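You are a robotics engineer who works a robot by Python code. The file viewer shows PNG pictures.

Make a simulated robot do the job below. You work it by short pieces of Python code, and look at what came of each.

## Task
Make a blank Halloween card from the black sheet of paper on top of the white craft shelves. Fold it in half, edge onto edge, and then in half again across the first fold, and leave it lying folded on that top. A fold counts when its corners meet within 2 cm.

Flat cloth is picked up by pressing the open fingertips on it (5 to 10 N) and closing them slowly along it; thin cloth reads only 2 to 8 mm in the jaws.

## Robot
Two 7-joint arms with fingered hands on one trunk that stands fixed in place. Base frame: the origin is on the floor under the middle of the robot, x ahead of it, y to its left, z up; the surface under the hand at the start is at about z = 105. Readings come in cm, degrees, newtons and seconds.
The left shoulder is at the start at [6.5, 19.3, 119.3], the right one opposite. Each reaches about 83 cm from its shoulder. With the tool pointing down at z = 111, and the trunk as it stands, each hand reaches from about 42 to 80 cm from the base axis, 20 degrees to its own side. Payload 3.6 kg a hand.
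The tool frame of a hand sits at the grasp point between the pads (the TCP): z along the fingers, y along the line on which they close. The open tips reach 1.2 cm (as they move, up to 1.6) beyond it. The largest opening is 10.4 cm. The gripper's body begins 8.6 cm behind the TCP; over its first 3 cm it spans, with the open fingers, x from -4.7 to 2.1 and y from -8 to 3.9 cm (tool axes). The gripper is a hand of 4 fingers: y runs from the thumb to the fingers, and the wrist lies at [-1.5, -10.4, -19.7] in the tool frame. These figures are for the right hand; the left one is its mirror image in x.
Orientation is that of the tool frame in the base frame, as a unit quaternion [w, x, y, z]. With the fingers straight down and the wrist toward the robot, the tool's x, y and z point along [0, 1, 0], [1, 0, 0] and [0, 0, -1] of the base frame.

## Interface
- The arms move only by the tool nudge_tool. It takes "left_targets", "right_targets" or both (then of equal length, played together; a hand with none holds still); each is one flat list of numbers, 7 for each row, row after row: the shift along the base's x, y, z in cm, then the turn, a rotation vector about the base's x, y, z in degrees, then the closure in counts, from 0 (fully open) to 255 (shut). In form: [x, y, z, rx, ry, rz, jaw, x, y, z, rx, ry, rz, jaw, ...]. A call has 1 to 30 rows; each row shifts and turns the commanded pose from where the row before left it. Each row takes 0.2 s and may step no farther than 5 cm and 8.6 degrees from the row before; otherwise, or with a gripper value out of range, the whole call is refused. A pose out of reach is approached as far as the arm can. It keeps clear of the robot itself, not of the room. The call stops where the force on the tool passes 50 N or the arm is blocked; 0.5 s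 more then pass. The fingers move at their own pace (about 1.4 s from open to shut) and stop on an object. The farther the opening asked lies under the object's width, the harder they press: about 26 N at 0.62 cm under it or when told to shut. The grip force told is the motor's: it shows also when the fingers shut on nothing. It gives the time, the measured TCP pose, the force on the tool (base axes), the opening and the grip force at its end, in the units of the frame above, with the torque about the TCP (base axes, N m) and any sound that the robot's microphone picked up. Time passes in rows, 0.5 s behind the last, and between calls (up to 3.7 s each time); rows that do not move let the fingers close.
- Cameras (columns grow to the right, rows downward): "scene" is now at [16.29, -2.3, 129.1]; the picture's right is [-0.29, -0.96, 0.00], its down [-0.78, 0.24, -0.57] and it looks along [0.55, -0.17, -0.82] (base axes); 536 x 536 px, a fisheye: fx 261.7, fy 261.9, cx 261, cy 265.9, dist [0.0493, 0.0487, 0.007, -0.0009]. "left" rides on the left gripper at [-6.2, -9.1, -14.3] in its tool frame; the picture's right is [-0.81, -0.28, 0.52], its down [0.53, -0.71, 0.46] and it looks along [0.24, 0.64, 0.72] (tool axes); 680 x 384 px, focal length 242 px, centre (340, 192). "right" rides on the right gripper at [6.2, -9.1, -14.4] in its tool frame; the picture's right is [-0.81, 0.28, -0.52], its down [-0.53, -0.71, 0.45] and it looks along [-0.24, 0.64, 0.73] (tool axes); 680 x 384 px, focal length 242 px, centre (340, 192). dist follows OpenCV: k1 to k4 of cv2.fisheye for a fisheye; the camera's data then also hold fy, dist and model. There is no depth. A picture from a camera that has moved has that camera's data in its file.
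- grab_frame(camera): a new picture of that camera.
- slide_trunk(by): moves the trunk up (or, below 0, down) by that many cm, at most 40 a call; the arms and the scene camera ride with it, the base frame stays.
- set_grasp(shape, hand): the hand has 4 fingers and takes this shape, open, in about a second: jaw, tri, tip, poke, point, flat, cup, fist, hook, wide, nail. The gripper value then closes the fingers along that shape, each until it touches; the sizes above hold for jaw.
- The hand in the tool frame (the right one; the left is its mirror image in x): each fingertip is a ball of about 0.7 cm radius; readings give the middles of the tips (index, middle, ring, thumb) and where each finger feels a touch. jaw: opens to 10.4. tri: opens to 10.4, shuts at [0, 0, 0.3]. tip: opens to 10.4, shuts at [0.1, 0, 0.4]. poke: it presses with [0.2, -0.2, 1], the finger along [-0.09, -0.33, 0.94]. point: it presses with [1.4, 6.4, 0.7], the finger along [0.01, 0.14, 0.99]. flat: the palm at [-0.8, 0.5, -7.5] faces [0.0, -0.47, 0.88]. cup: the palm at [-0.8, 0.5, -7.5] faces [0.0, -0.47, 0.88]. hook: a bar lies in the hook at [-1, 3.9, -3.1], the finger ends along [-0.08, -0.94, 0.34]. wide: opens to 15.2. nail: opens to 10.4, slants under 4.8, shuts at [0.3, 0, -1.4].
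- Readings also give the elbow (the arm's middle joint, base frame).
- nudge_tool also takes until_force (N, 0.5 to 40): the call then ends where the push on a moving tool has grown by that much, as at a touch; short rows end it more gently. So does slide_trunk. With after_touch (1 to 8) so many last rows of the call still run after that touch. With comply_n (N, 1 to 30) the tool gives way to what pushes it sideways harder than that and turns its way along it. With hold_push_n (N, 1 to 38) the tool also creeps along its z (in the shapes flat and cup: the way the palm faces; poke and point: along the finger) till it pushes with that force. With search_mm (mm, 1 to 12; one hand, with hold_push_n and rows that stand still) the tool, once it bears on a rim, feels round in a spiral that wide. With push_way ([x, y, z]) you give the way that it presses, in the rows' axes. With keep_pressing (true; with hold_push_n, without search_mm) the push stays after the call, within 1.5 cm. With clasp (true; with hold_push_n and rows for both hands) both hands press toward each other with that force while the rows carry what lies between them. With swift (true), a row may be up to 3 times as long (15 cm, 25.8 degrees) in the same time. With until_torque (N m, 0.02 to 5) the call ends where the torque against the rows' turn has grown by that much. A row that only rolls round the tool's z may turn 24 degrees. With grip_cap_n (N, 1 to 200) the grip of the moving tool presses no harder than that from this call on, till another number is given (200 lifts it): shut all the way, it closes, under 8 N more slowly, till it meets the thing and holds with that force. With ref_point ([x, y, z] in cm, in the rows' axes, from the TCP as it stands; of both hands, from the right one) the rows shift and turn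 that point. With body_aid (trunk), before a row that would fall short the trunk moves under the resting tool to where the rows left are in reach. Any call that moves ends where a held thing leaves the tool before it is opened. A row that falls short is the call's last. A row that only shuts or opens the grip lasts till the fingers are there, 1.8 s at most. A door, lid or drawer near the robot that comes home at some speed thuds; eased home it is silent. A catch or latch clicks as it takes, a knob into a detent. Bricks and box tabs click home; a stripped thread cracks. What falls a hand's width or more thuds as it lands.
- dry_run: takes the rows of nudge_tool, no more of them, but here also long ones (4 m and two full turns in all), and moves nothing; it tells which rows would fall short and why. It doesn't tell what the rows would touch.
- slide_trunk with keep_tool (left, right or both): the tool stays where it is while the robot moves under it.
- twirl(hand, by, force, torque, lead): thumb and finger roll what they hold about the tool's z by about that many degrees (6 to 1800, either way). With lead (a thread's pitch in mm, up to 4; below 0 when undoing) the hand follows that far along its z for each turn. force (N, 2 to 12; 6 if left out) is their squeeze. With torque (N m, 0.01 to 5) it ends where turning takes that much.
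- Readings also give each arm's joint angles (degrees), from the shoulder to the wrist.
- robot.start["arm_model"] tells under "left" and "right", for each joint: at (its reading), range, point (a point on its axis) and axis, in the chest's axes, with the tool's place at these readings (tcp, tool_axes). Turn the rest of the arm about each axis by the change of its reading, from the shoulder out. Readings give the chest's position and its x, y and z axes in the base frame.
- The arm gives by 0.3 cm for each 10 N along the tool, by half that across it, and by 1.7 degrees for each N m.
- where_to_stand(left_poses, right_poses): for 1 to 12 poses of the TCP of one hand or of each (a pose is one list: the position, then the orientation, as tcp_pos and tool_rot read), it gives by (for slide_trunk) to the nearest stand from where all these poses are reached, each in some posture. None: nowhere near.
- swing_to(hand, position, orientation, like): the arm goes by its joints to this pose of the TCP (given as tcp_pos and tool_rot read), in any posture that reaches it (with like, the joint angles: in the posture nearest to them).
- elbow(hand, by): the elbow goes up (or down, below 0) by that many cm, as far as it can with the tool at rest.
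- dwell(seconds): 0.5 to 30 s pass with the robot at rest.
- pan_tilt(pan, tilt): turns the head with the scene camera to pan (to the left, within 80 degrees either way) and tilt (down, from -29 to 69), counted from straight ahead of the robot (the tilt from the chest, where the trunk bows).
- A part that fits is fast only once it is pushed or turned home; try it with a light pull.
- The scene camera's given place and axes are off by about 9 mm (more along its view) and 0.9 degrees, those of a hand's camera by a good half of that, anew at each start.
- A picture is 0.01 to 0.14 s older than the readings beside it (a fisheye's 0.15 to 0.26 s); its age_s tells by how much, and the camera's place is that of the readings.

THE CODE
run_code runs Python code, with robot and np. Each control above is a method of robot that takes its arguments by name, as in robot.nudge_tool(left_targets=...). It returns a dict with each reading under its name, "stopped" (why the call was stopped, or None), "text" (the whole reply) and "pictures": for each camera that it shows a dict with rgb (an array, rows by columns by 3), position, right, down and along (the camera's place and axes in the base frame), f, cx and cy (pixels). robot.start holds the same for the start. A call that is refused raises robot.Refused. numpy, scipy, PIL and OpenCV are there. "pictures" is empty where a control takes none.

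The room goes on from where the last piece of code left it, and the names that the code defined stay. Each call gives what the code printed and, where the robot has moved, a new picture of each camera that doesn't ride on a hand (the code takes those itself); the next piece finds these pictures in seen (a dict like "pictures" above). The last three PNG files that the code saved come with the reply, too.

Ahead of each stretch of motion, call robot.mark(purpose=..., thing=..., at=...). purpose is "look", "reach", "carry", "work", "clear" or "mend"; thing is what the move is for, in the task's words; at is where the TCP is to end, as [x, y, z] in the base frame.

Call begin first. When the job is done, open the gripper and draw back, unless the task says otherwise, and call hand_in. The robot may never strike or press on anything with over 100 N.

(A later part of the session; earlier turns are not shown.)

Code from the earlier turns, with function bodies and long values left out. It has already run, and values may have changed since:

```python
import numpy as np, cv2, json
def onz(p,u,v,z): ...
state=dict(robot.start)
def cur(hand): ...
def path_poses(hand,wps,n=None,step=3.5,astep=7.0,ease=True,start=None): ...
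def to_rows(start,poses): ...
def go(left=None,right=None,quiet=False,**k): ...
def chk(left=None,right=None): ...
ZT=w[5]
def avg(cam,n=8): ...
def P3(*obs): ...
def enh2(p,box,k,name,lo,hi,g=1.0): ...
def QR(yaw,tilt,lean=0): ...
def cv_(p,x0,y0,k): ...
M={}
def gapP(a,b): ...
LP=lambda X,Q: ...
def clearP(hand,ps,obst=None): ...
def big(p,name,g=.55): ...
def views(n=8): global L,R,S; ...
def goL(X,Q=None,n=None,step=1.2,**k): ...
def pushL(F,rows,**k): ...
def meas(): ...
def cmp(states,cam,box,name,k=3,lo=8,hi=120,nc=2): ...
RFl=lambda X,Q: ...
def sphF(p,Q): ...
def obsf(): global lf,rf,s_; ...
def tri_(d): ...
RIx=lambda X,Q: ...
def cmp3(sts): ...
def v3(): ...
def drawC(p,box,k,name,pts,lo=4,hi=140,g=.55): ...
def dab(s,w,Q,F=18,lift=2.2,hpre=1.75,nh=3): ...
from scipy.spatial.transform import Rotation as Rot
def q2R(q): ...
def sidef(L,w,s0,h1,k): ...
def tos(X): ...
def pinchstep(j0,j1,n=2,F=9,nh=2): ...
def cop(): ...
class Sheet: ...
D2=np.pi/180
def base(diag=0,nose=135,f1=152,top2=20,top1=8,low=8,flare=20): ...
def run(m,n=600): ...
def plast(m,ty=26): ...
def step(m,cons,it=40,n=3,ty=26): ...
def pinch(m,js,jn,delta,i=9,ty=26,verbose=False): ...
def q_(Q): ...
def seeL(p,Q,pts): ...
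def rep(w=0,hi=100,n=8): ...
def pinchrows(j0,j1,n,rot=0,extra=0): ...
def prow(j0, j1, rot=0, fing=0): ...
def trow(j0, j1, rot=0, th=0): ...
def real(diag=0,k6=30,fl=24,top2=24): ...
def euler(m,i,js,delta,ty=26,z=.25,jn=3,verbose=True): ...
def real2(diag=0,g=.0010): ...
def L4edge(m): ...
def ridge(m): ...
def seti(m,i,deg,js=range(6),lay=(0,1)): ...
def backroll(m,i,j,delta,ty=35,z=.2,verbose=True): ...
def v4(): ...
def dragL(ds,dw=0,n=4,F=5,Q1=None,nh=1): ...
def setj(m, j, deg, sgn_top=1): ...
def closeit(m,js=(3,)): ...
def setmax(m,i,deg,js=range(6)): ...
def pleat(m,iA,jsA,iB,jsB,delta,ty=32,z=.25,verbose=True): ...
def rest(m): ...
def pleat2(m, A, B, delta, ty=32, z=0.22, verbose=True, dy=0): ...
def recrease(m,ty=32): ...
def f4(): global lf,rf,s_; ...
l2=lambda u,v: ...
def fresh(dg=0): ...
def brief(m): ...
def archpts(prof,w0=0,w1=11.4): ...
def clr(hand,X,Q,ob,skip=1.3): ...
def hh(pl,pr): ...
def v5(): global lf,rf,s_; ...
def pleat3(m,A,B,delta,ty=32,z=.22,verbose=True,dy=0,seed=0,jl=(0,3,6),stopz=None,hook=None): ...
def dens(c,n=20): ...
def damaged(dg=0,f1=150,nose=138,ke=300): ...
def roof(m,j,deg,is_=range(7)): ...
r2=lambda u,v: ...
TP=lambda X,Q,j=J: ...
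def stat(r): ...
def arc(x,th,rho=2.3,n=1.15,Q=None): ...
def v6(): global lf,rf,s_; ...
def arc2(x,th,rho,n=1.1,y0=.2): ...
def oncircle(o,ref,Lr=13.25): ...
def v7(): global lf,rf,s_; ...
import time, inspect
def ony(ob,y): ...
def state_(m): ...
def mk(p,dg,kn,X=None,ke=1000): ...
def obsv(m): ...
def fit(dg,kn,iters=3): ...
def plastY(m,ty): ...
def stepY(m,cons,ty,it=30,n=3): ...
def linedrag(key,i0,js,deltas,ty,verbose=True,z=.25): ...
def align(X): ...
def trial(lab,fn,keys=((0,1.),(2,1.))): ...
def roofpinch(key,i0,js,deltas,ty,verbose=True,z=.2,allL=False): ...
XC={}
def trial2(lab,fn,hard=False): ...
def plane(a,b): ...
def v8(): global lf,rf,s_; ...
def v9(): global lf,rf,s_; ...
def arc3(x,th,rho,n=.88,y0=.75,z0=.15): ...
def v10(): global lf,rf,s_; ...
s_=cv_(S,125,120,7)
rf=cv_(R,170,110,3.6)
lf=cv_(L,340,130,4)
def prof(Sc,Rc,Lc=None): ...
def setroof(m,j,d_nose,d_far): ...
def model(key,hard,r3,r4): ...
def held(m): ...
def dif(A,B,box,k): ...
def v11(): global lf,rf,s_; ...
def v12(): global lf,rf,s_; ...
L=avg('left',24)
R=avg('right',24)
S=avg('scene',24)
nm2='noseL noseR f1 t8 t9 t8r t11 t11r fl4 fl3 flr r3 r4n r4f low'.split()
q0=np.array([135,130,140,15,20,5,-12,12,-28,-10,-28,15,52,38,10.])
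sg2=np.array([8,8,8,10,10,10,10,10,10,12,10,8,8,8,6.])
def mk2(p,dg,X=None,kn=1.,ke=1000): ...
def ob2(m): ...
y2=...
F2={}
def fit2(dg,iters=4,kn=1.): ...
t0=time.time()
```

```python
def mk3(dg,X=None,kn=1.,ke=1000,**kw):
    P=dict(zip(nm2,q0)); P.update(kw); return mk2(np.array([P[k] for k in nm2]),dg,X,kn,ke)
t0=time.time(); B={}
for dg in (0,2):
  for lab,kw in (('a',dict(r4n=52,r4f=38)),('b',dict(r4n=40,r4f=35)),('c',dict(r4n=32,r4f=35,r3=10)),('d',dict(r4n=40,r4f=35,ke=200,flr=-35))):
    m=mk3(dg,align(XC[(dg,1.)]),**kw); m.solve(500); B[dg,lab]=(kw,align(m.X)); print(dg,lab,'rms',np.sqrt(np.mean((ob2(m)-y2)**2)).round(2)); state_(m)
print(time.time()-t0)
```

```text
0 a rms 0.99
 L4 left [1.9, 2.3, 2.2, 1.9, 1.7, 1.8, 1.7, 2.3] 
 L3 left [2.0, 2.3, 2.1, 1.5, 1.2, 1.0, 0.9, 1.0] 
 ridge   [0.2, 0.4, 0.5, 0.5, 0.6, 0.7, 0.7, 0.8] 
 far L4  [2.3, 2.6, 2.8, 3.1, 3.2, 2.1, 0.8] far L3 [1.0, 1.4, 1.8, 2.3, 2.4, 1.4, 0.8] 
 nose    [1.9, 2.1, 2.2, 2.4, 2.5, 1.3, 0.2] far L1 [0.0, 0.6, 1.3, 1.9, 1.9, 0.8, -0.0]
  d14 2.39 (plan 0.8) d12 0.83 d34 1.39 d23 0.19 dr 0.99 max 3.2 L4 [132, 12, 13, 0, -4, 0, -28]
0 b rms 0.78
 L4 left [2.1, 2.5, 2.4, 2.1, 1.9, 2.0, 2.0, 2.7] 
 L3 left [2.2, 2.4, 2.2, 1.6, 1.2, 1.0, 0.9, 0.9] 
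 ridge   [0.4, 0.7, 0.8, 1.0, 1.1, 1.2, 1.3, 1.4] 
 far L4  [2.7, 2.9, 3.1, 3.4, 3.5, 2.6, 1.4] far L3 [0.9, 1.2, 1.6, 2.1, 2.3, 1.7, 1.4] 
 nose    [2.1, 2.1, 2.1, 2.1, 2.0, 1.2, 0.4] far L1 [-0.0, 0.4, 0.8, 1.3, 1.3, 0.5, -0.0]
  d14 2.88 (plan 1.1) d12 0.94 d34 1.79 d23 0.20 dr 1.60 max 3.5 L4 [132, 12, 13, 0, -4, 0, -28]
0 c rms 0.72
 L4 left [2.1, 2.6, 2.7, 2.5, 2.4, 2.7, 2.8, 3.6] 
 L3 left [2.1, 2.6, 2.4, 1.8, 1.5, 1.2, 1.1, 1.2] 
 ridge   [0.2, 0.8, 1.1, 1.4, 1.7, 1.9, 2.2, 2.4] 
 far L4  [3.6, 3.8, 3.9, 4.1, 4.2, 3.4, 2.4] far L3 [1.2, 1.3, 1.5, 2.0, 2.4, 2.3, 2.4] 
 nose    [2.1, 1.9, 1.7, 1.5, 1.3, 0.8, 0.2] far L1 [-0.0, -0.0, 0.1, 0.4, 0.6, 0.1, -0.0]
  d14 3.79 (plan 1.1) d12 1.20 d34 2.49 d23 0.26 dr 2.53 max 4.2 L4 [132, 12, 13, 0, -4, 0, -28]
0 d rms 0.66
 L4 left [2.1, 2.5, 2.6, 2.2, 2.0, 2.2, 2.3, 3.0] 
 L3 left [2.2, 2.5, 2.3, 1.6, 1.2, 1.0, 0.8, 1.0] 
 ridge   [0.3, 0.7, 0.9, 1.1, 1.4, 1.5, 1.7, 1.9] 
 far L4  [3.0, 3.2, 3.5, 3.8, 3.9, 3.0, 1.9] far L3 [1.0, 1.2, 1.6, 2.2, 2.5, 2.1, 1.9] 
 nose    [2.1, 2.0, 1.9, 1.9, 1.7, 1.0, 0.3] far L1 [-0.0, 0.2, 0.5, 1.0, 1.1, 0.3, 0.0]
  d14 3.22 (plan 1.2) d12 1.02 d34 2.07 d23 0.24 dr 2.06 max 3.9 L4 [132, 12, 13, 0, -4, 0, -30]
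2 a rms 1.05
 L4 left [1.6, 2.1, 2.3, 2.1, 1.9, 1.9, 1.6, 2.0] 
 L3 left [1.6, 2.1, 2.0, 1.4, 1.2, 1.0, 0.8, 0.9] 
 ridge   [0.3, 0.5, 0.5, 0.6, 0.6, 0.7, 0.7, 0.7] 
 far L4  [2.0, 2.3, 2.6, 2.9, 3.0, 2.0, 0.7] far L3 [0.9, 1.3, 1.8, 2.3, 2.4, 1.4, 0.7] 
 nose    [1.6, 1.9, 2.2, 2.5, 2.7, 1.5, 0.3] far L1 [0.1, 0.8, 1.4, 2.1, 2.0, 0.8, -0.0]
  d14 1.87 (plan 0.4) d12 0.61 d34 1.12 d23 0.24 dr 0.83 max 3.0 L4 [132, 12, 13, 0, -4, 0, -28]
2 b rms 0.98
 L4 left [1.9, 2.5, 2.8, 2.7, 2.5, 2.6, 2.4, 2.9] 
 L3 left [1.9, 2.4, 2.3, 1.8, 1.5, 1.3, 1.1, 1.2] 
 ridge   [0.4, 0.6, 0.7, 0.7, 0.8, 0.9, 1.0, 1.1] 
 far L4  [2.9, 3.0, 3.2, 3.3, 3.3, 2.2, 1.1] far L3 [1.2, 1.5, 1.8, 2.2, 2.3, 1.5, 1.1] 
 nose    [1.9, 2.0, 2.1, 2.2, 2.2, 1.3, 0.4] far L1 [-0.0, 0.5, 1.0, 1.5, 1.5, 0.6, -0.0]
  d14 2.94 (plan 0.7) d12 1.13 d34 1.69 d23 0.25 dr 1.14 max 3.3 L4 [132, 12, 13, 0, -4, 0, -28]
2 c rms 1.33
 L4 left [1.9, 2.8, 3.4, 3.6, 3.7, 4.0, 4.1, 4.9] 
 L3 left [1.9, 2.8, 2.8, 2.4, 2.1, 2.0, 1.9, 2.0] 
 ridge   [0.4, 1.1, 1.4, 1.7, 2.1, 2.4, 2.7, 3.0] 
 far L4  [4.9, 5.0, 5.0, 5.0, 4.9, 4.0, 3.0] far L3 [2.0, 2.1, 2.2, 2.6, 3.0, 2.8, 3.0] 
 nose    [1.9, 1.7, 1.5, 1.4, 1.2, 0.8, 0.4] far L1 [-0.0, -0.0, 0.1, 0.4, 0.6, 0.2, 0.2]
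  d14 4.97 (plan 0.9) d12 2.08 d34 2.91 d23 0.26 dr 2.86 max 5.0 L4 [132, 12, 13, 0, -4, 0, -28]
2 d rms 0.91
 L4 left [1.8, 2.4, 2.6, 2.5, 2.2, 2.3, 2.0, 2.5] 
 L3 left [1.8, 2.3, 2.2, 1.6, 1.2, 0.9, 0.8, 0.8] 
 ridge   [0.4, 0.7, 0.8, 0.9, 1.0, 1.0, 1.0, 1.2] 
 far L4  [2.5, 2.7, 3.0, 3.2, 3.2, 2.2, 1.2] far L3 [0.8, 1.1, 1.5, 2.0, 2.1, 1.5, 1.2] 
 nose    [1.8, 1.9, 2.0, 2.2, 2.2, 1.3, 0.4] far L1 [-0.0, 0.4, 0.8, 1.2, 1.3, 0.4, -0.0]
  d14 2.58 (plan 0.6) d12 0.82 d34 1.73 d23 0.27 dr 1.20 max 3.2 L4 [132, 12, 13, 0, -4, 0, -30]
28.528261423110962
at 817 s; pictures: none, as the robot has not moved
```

```python
t0=time.time()
base_kw=dict(noseL=152,noseR=124,f1=145,r4n=30,r4f=35,r3=12,ke=150,flr=-30,t9=24,t8=18)
for dg in (0,2):
    m=mk3(dg,B[dg,'c'][1],**base_kw); m.solve(500); X0=align(m.X); B[dg,'e']=(base_kw,X0); print(dg,'rms',np.sqrt(np.mean((ob2(m)-y2)**2)).round(2)); state_(m)
    for lab,kw,fn in (('j2=45',{},lambda m:setroof(m,2,45,42)),('j4=52',dict(r4n=52,r4f=45),lambda m:0),('j2=45,j4=52',dict(r4n=52,r4f=45),lambda m:setroof(m,2,45,42)),('no flare',dict(fl4=5,fl3=5,flr=5,r4f=28),lambda m:0),('j1=45',{},lambda m:setroof(m,1,45,42)),('j5=45',{},lambda m:setroof(m,5,45,42))):
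        k=dict(base_kw); k.update(kw); m=mk3(dg,X0,**k); fn(m); m.solve(500); print('   ',lab,brief(m).split(' L4')[0],'width far %.1f'%np.linalg.norm(m.X[m.id(14,0)]-m.X[m.id(14,6)]))
print(time.time()-t0)
```

```text
0 rms 1.09
 L4 left [1.4, 2.1, 2.5, 2.4, 2.5, 3.0, 3.3, 4.4] 
 L3 left [1.4, 2.1, 2.2, 1.8, 1.6, 1.6, 1.6, 2.0] 
 ridge   [0.2, 1.1, 1.7, 2.1, 2.7, 3.1, 3.5, 4.1] 
 far L4  [4.4, 4.7, 4.9, 5.3, 5.5, 4.9, 4.1] far L3 [2.0, 2.3, 2.8, 3.4, 4.0, 3.9, 4.1] 
 nose    [1.4, 1.3, 1.1, 1.0, 0.9, 0.5, 0.2] far L1 [-0.0, 0.1, 0.2, 0.7, 1.0, 0.6, 0.5]
  d14 4.44 (plan 0.8) d12 1.50 d34 2.36 d23 0.67 dr 3.64 max 5.5 L4 [138, 14, 16, 0, -4, 0, -29]
    j2=45 d14 0.64 (plan 0.1) d12 0.23 d34 0.38 d23 0.14 dr 0.86 max 3.1 width far 9.9
    j4=52 d14 1.47 (plan 0.5) d12 0.42 d34 0.98 d23 0.25 dr 0.83 max 3.0 width far 10.5
    j2=45,j4=52 d14 0.59 (plan 0.2) d12 0.18 d34 0.37 d23 0.14 dr 0.77 max 3.4 width far 9.2
    no flare d14 3.92 (plan 0.8) d12 1.48 d34 2.15 d23 0.44 dr 3.66 max 5.4 width far 11.0
    j1=45 d14 2.26 (plan 0.7) d12 0.55 d34 1.47 d23 0.41 dr 3.07 max 4.8 width far 10.7
    j5=45 d14 1.47 (plan 0.4) d12 0.51 d34 0.83 d23 0.26 dr 0.39 max 2.8 width far 10.0
2 rms 1.03
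 L4 left [1.1, 2.0, 2.7, 2.8, 2.9, 3.2, 3.4, 4.2] 
 L3 left [1.1, 2.0, 2.2, 1.7, 1.5, 1.4, 1.4, 1.7] 
 ridge   [0.4, 1.3, 1.8, 2.2, 2.6, 2.9, 3.2, 3.7] 
 far L4  [4.2, 4.5, 4.7, 4.9, 5.0, 4.4, 3.7] far L3 [1.7, 2.0, 2.4, 3.0, 3.6, 3.5, 3.7] 
 nose    [1.1, 1.1, 1.0, 1.0, 1.0, 0.7, 0.4] far L1 [-0.0, 0.1, 0.3, 0.7, 1.1, 0.7, 0.7]
  d14 4.27 (plan 0.5) d12 1.69 d34 2.51 d23 0.30 dr 2.99 max 5.0 L4 [138, 14, 16, 0, -4, 0, -29]
    j2=45 d14 0.39 (plan 0.1) d12 0.24 d34 0.19 d23 0.15 dr 0.93 max 3.2 width far 9.9
    j4=52 d14 0.92 (plan 0.2) d12 0.27 d34 0.68 d23 0.29 dr 0.87 max 2.8 width far 10.7
    j2=45,j4=52 d14 0.36 (plan 0.0) d12 0.18 d34 0.22 d23 0.16 dr 0.89 max 3.5 width far 9.2
    no flare d14 4.81 (plan 0.6) d12 1.51 d34 3.30 d23 0.26 dr 3.14 max 5.3 width far 11.2
    j1=45 d14 0.32 (plan 0.1) d12 0.17 d34 0.20 d23 0.08 dr 0.93 max 2.7 width far 10.4
    j5=45 d14 1.16 (plan 0.2) d12 0.37 d34 0.73 d23 0.28 dr 0.47 max 2.7 width far 10.2
38.59227418899536
at 817 s; pictures: none, as the robot has not moved
```

```python
J=22; Qh=Rot.from_rotvec([0,.7,0],degrees=True).as_matrix()@QR(1.3,0,20)
print(state['right_fingertips'])
def TI(X,Q,j,half=5.45): return (np.array(X)-Q@np.array([.05,half,.42]),Q,j)   # pose by the index tip
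wr=[TI([59.8,-10.6,ZT+7.3],Qh,J),TI([60.05,-9.45,ZT+5.2],Qh,J),TI([60.3,-9.2,ZT+3.2],Qh,J),TI([60.45,-9.05,ZT+1.9],Qh,J)]
sr,pr=path_poses('right',wr,step=1.3); rr=to_rows(sr,pr)
for x in rr: x[6]=J
t=chk(right=rr); print(len(rr),t)
if t.startswith('every row'):
    robot.mark(purpose='reach',thing='black paper: hold on its middle line',at=[float(x) for x in wr[-1][0]])
    r=go(right=rr,quiet=True); stat(r); print(state['right_fingertips']); v12()
```

```text
[[-0.06, 5.11, 0.39], [-0.82, -0.46, -4.77], [-2.5, -0.73, -5.63], [0.01, -5.29, 0.32]]
12 every row is in reach
right fingertips at the last pose, as now bent (base frame): [[60.2, -9.4, 106.6], [54.7, -12.0, 111.2], [54.4, -13.8, 111.5], [49.7, -9.6, 106.9]]
819.5 None L [ 60.97  10.36 104.97] [-0.1, -0.4, 0.9] R [[60.46, -9.28, 106.79], [49.41, -9.55, 107.02]] [0.5, -0.4, 0.5]
[[0.07, 5.42, 0.31], [-0.82, -0.46, -4.77], [-2.5, -0.73, -5.63], [0.0, -5.64, 0.22]]
at 819 s; pictures: scene, s.png, r.png, l.png
```

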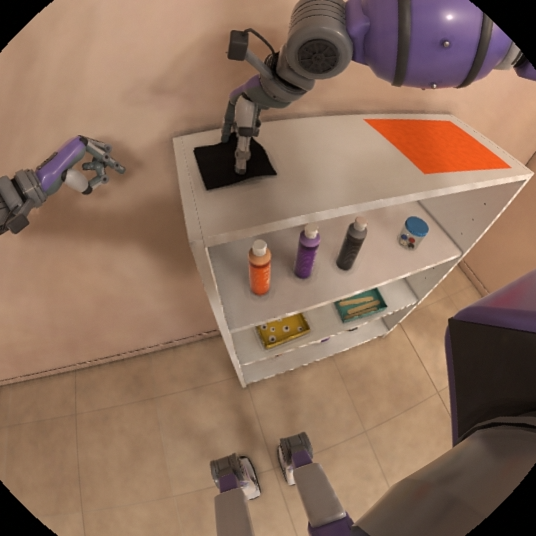

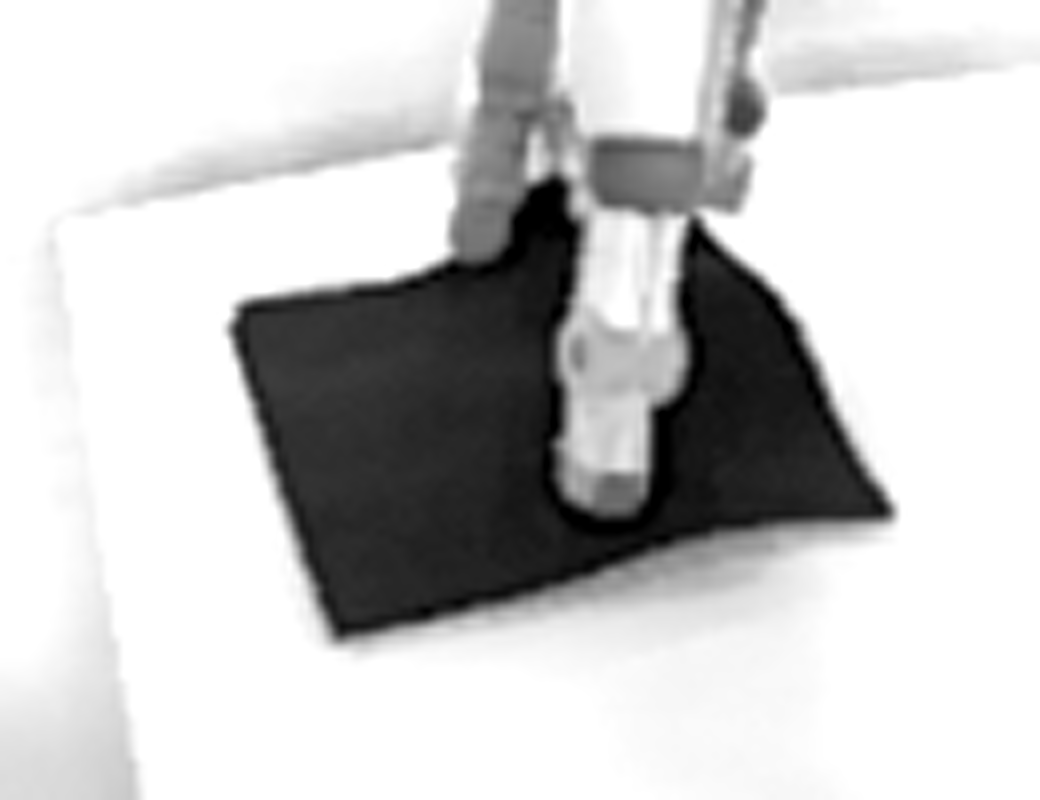

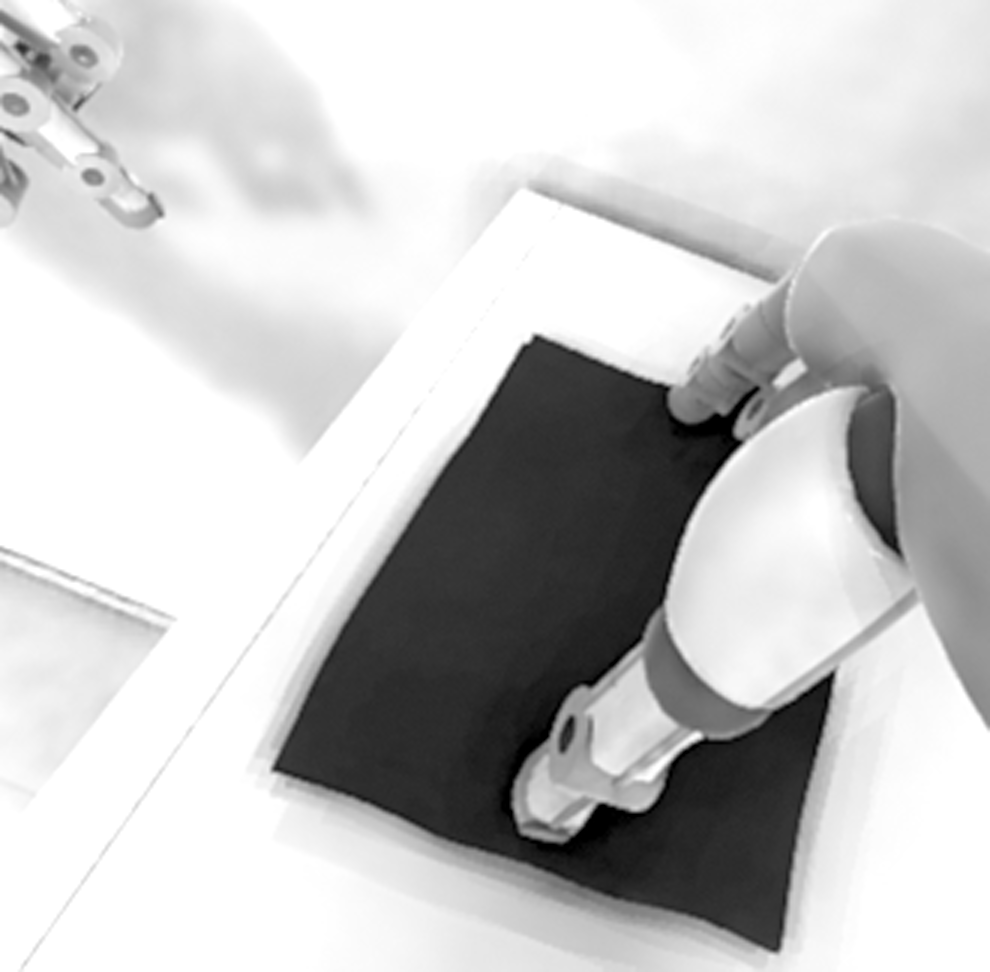

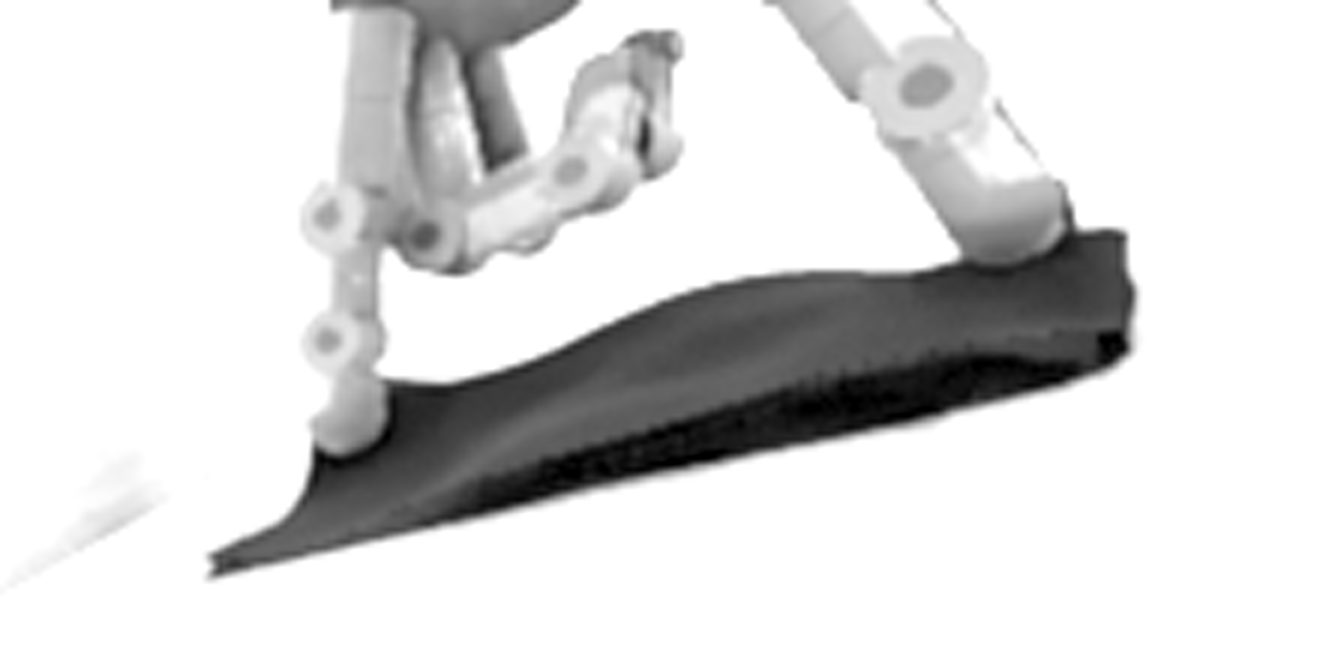

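```python
tri_({'c4':(s_(238,304),rf(533,335),lf(206,556)),'c1':(s_(228,330),rf(521,347),lf(209,578)),'nl':(s_(336,641),rf(271,769),lf(1132,355)),'nr':(s_(897,516),rf(780,952),lf(1126,230))})
prof([(238,304),(320,292),(390,283),(455,262)],[(533,335),(580,354),(620,370),(665,387),(690,397)])
for q in ((290,518),(308,485),(314,455)):
    best=min(((sum(P3(lf(*q),rf(*u))[1]),tuple(u)) for u in dens([(533,335),(580,354),(620,370),(665,387),(700,400)],15))); X,e=P3(lf(*q),rf(*best[1])); print(q,np.round(best[1]),(X-[0,0,ZT]).round(2),e)
enh2(R,(310,160,390,220),12,'r.png',3,110,.6)
```

```text
c4 [ 61.49  -3.83 105.39] [ 0.58 -1.46  0.61] [0.02, 0.03, 0.05]
c1 [ 61.3   -3.5  104.93] [ 0.78 -1.77  0.15] [0.07, 0.11, 0.17]
nl [ 48.08  -3.92 105.19] [13.95 -0.5   0.42] [0.03, 0.1, 0.11]
nr [ 48.49 -15.11 105.22] [12.82 10.64  0.45] [0.08, 0.11, 0.15]
(238, 304) [533. 335.] [61.48 -3.83  0.59] [0.01, 0.01]
(320, 292) [588. 357.] [61.58 -5.74  0.41] [0.0, 0.0]
(390, 283) [635. 376.] [61.73 -7.39  0.22] [0.02, 0.02]
(455, 262) [680. 393.] [61.44 -8.95  0.58] [0.01, 0.01]
(290, 518) [644. 379.] [61.67 -7.7   0.31] [0.0, 0.0]
(308, 485) [650. 381.] [61.19 -7.95  0.87] [0.01, 0.01]
(314, 455) [638. 377.] [60.67 -7.59  1.5 ] [0.0, 0.0]
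at 819 s; pictures: r.png
```

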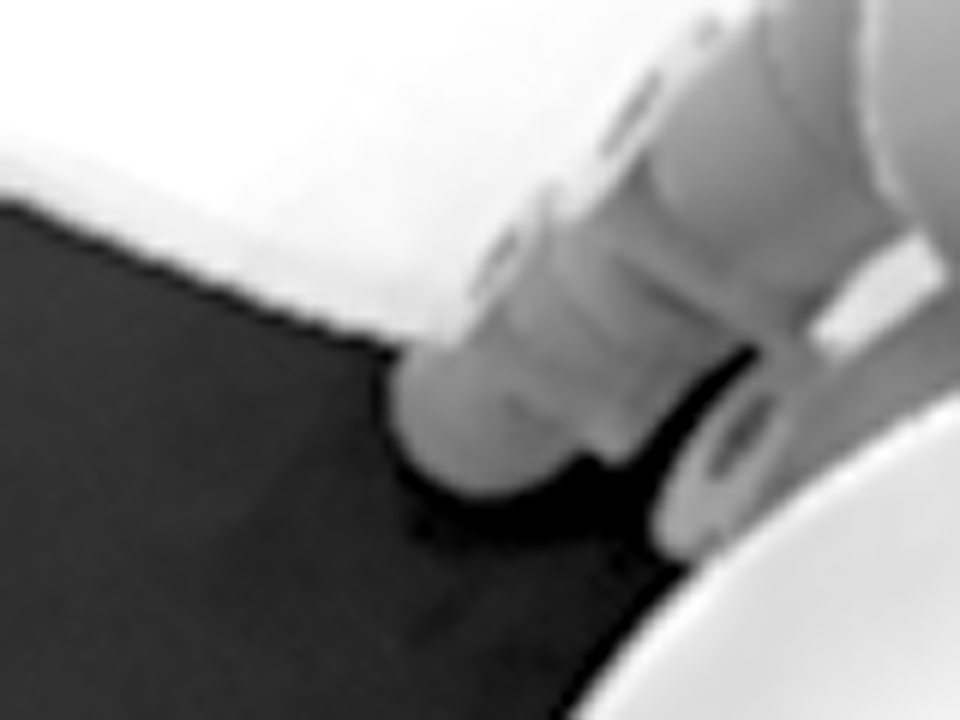

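```python
robot.mark(purpose='work',thing='black paper: hold it shut',at=[float(x) for x in cur('right')[0]-[0,0,1.1]])
r=go(right=[[0,.05,-.5,0,0,0,J],[0,.05,-.4,0,0,0,J],[0,0,-.2,0,0,0,J]]+[[0,0,0,0,0,0,J]]*2,hold_push_n=10,push_way=[0,0,-1],keep_pressing=True,quiet=True)
stat(r); print(state['right_fingertips'],state['right_mean force'],state['right_ft_torque']); v12()
```

```text
820.7 None L [ 60.95  10.23 104.92] [-1.2, -0.9, 0.4] R [[60.52, -9.29, 105.72], [49.47, -9.36, 105.8]] [-0.3, -1.6, 10.8]
[[0.01, 5.51, 0.28], [-0.82, -0.46, -4.77], [-2.5, -0.73, -5.63], [0.15, -5.54, 0.31]] [-0.95, -1.7, 13.66] [-0.03, -0.17, 0.02]
at 821 s; pictures: scene, s.png, r.png, l.png
```

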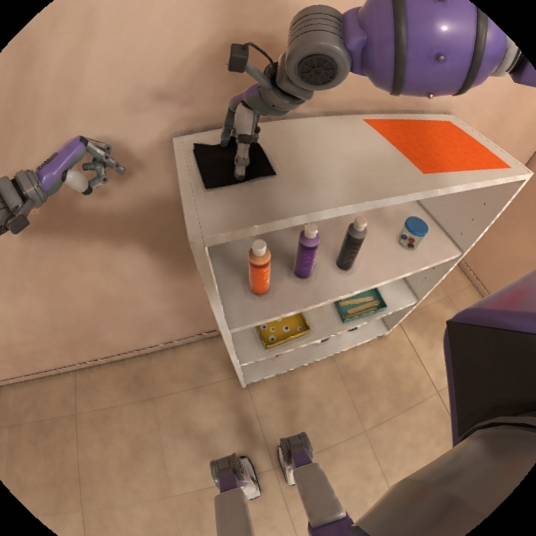

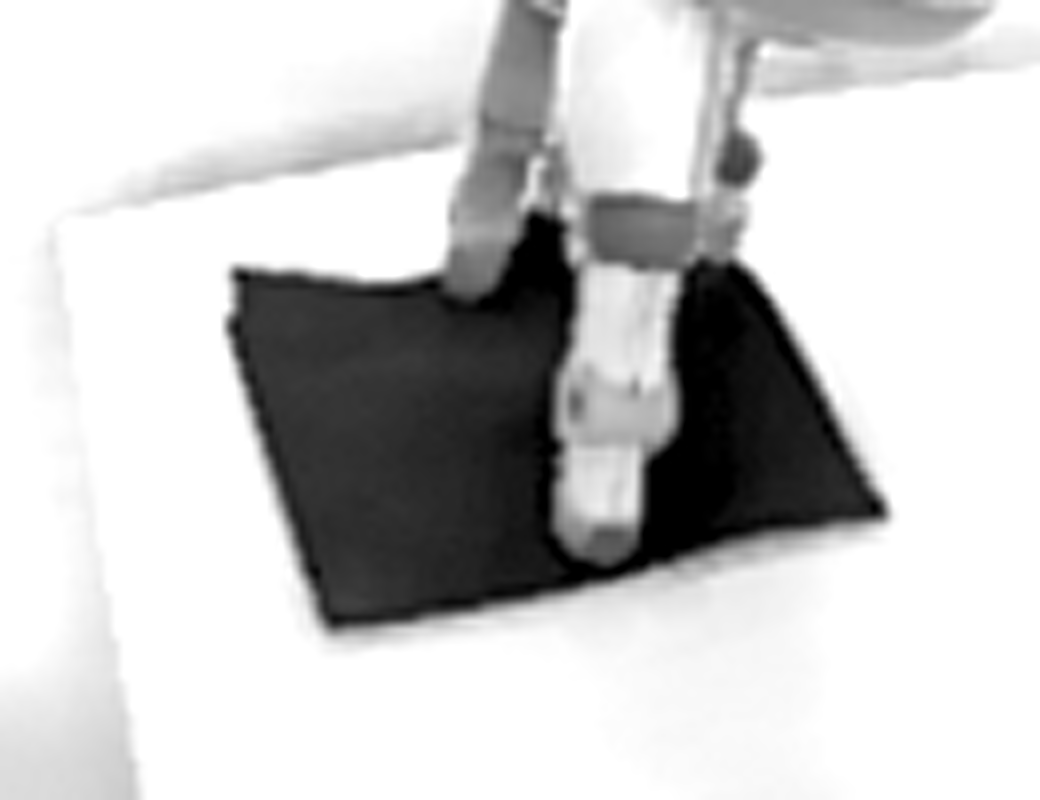

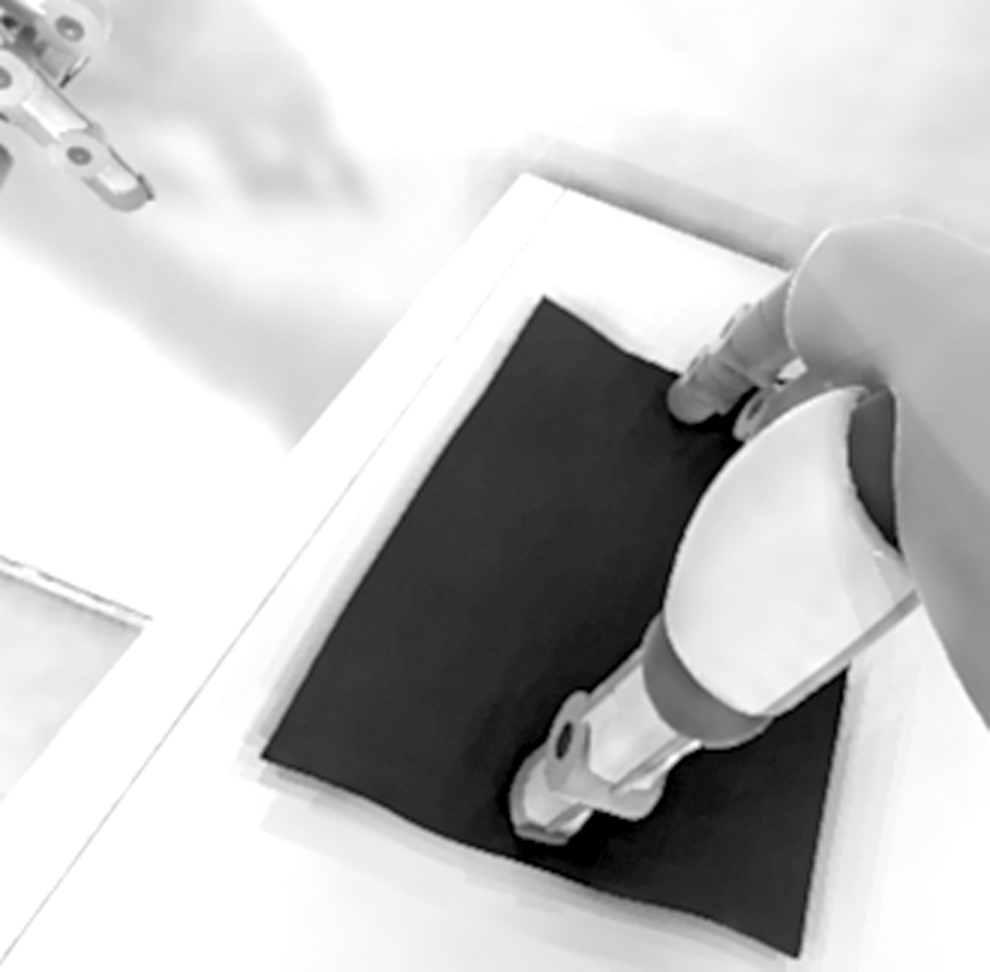

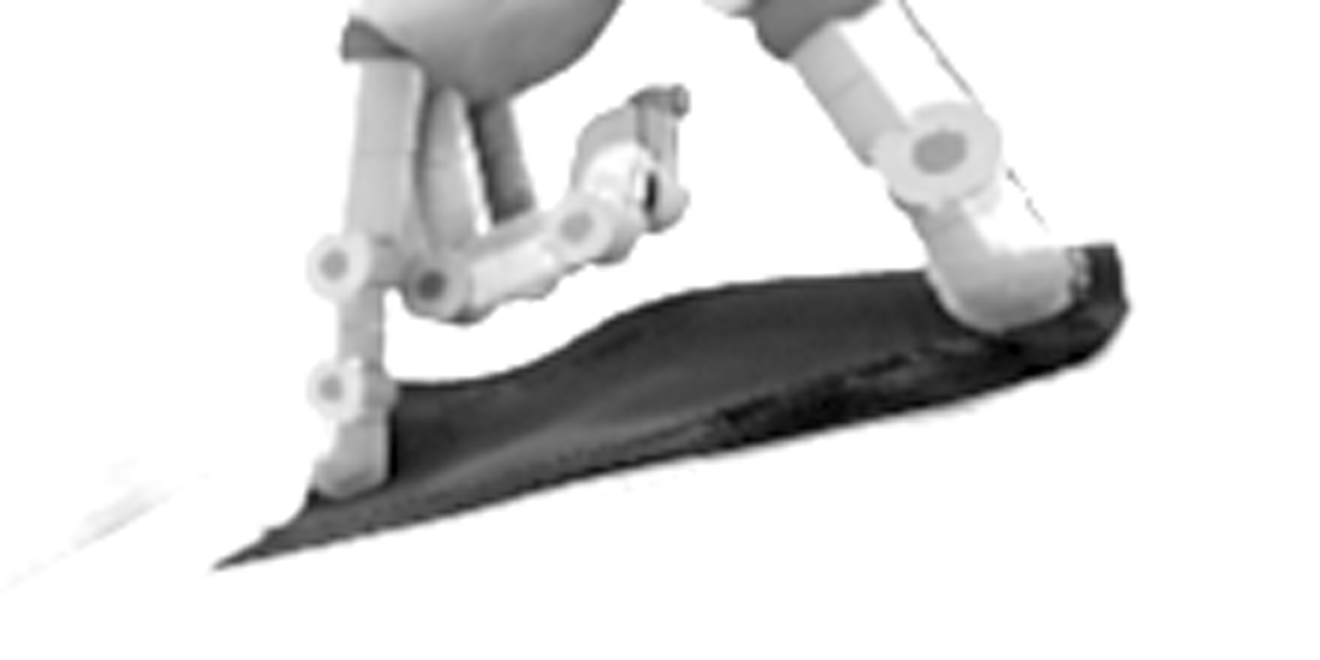

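```python
v12(); enh2(L,(400,150,480,200),14,'l.png',2,80,.6)
print(L['position'],state['time'])
```

```text
[ 46.28  21.15 110.12] 820.7
at 821 s; pictures: s.png, r.png, l.png
```

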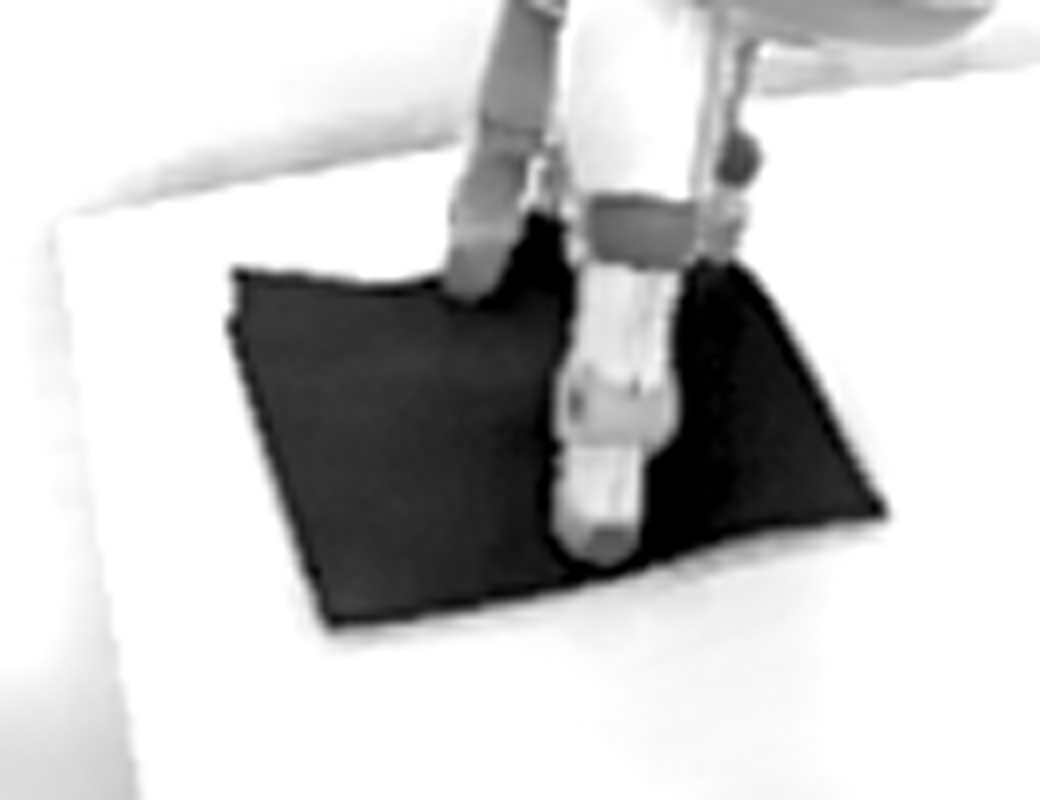

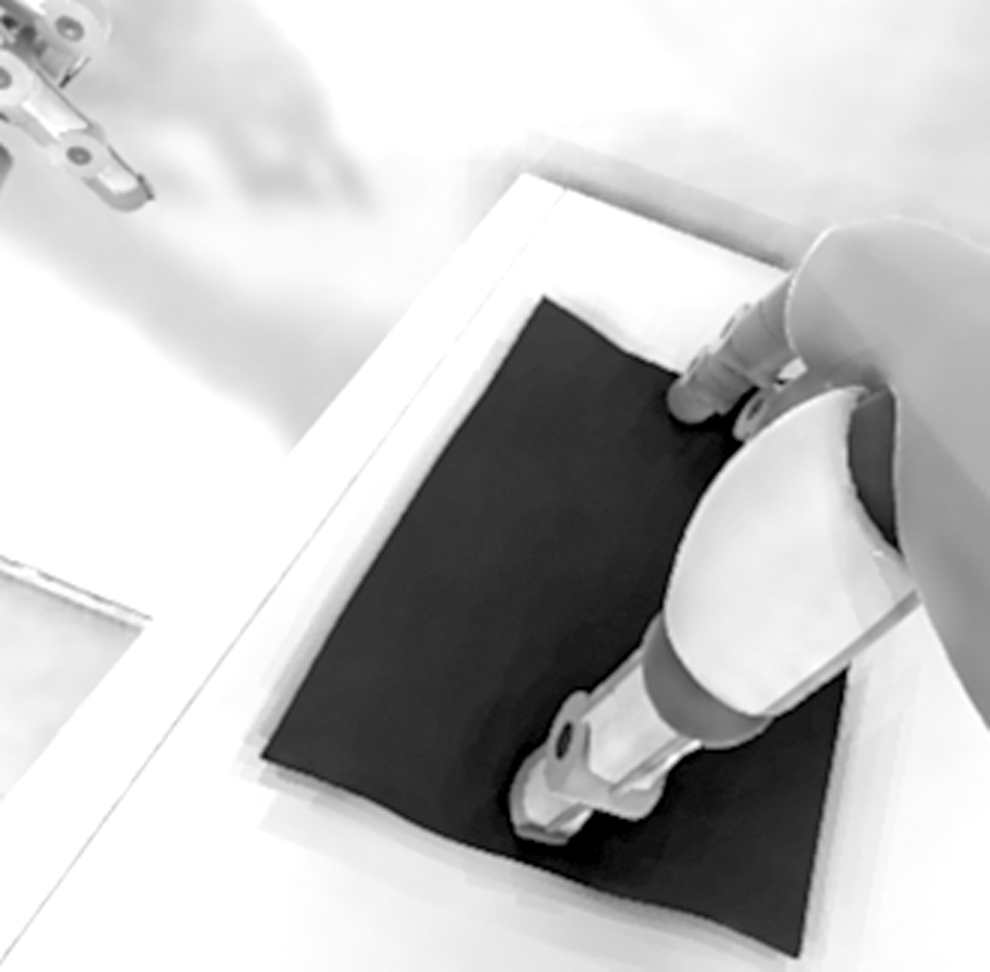

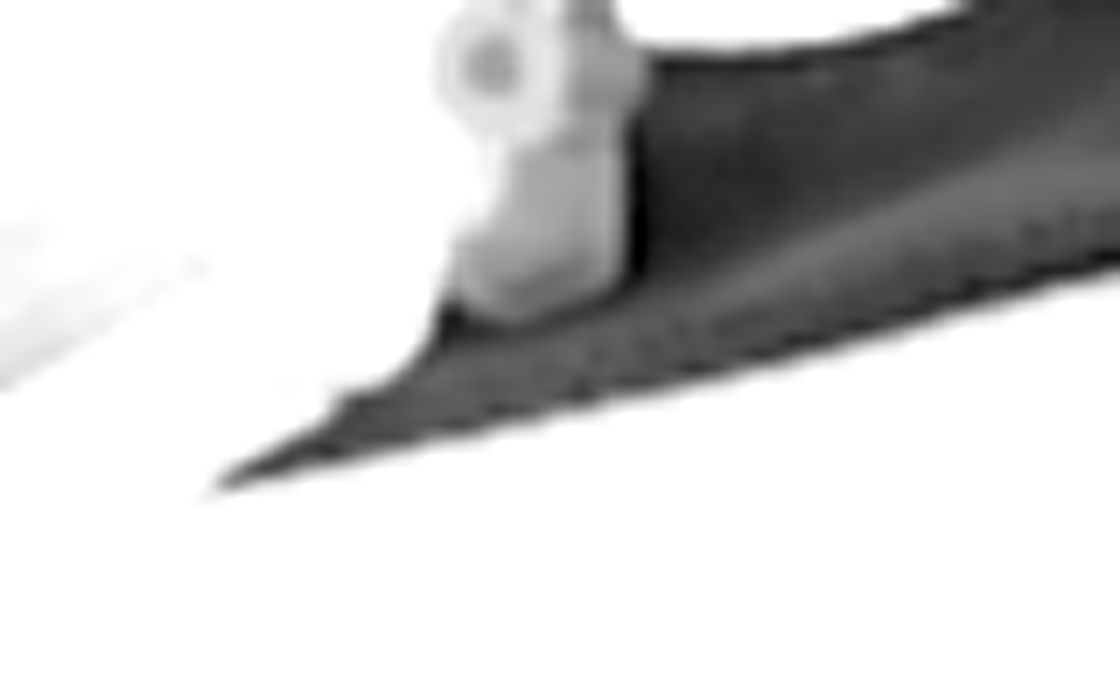

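```python
tri_({'c4':(s_(232,268),rf(544,295)),'c1':(s_(227,325),lf(211,574)),'nl':(s_(327,635),rf(260,757)),'nr':(s_(890,517),rf(799,959))})
a=onz(*s_(227,325),ZT+.15); print('c1 flat',a.round(2))
yaw=np.mean([np.degrees(np.arctan2(M['c1'][1]-M['nl'][1],M['c1'][0]-M['nl'][0])),np.degrees(np.arctan2(M['c4'][1]-M['nl'][1],M['c4'][0]-M['nl'][0])),np.degrees(np.arctan2(M['nr'][0]-M['nl'][0],M['nl'][1]-M['nr'][1]))]); print(yaw)
```

```text
c4 [ 61.52  -3.85 106.31] [ 0.54 -1.44  1.53] [0.01, 0.01]
c1 [ 61.23  -3.48 105.09] [ 0.86 -1.79  0.32] [0.05, 0.05]
nl [ 48.01  -3.8  105.39] [14.03 -0.61  0.62] [0.01, 0.01]
nr [ 48.33 -14.93 105.24] [12.99 10.47  0.47] [0.01, 0.01]
c1 flat [ 61.44  -3.49 104.92]
0.9474581246770001
at 821 s; pictures: none, as the robot has not moved
```

```python
p,Qc=cur('right'); X0=np.array([54.7,-7.45,ZT]); ref=X0-p
n=9; u=np.arange(n+1)/n; u=.5*u+.5*(3*u*u-2*u**3); du=np.diff(u)
D=np.array([0.2,8.3,0]); rv=np.array([0,0,-1.0])
rows=[list(D*x)+list(rv*x)+[J] for x in du]
t=chk(right=rows); print(t[:25])
if t.startswith('every row'):
    robot.mark(purpose='carry',thing='black paper: bend line onto the side edge',at=[float(x) for x in p+D])
    r=go(right=rows+[[0,0,0,0,0,0,J]],ref_point=list(ref),hold_push_n=11,push_way=[0,0,-1],keep_pressing=True,quiet=True); stat(r)
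    r=go(right=[[0,0,-.1,0,0,0,J]]*2+[[0,0,0,0,0,0,J]],hold_push_n=17,push_way=[0,0,-1],keep_pressing=True,quiet=True); stat(r)
    print(state['right_fingertips'],state['right_mean force'],state['right_ft_torque'],state['right_joint angles'])
def v13():
    global s_,lf,rf
    views(10); enh2(S,(135,115,255,225),8,'s.png',6,130,.65); enh2(R,(150,90,450,384),3.3,'r.png',3,150,.6); enh2(L,(340,110,620,290),4.8,'l.png',2,110,.6)
    s_=cv_(S,135,115,8); rf=cv_(R,150,90,3.3); lf=cv_(L,340,110,4.8)
v13()
```

```text
every row is in reach
rig
823.2 None L [ 60.97  10.22 104.95] [-0.9, -0.6, 0.0] R [[60.42, -1.16, 105.65], [50.03, -1.16, 105.74]] [0.9, -2.3, 11.3]
824.0 None L [ 60.93  10.21 104.96] [0.4, 0.1, 0.9] R [[60.45, -1.17, 105.63], [49.93, -1.14, 105.74]] [-0.2, -1.9, 18.4]
[[0.01, 5.04, 0.48], [-0.82, -0.46, -4.77], [-2.5, -0.73, -5.63], [0.03, -5.48, 0.31]] [-0.95, -1.7, 13.66] [-0.01, -0.37, -0.07] [-34.0, 147.5, 62.4, 108.4, 72.7, -46.6, 94.0]
at 824 s; pictures: scene, s.png, r.png, l.png
```

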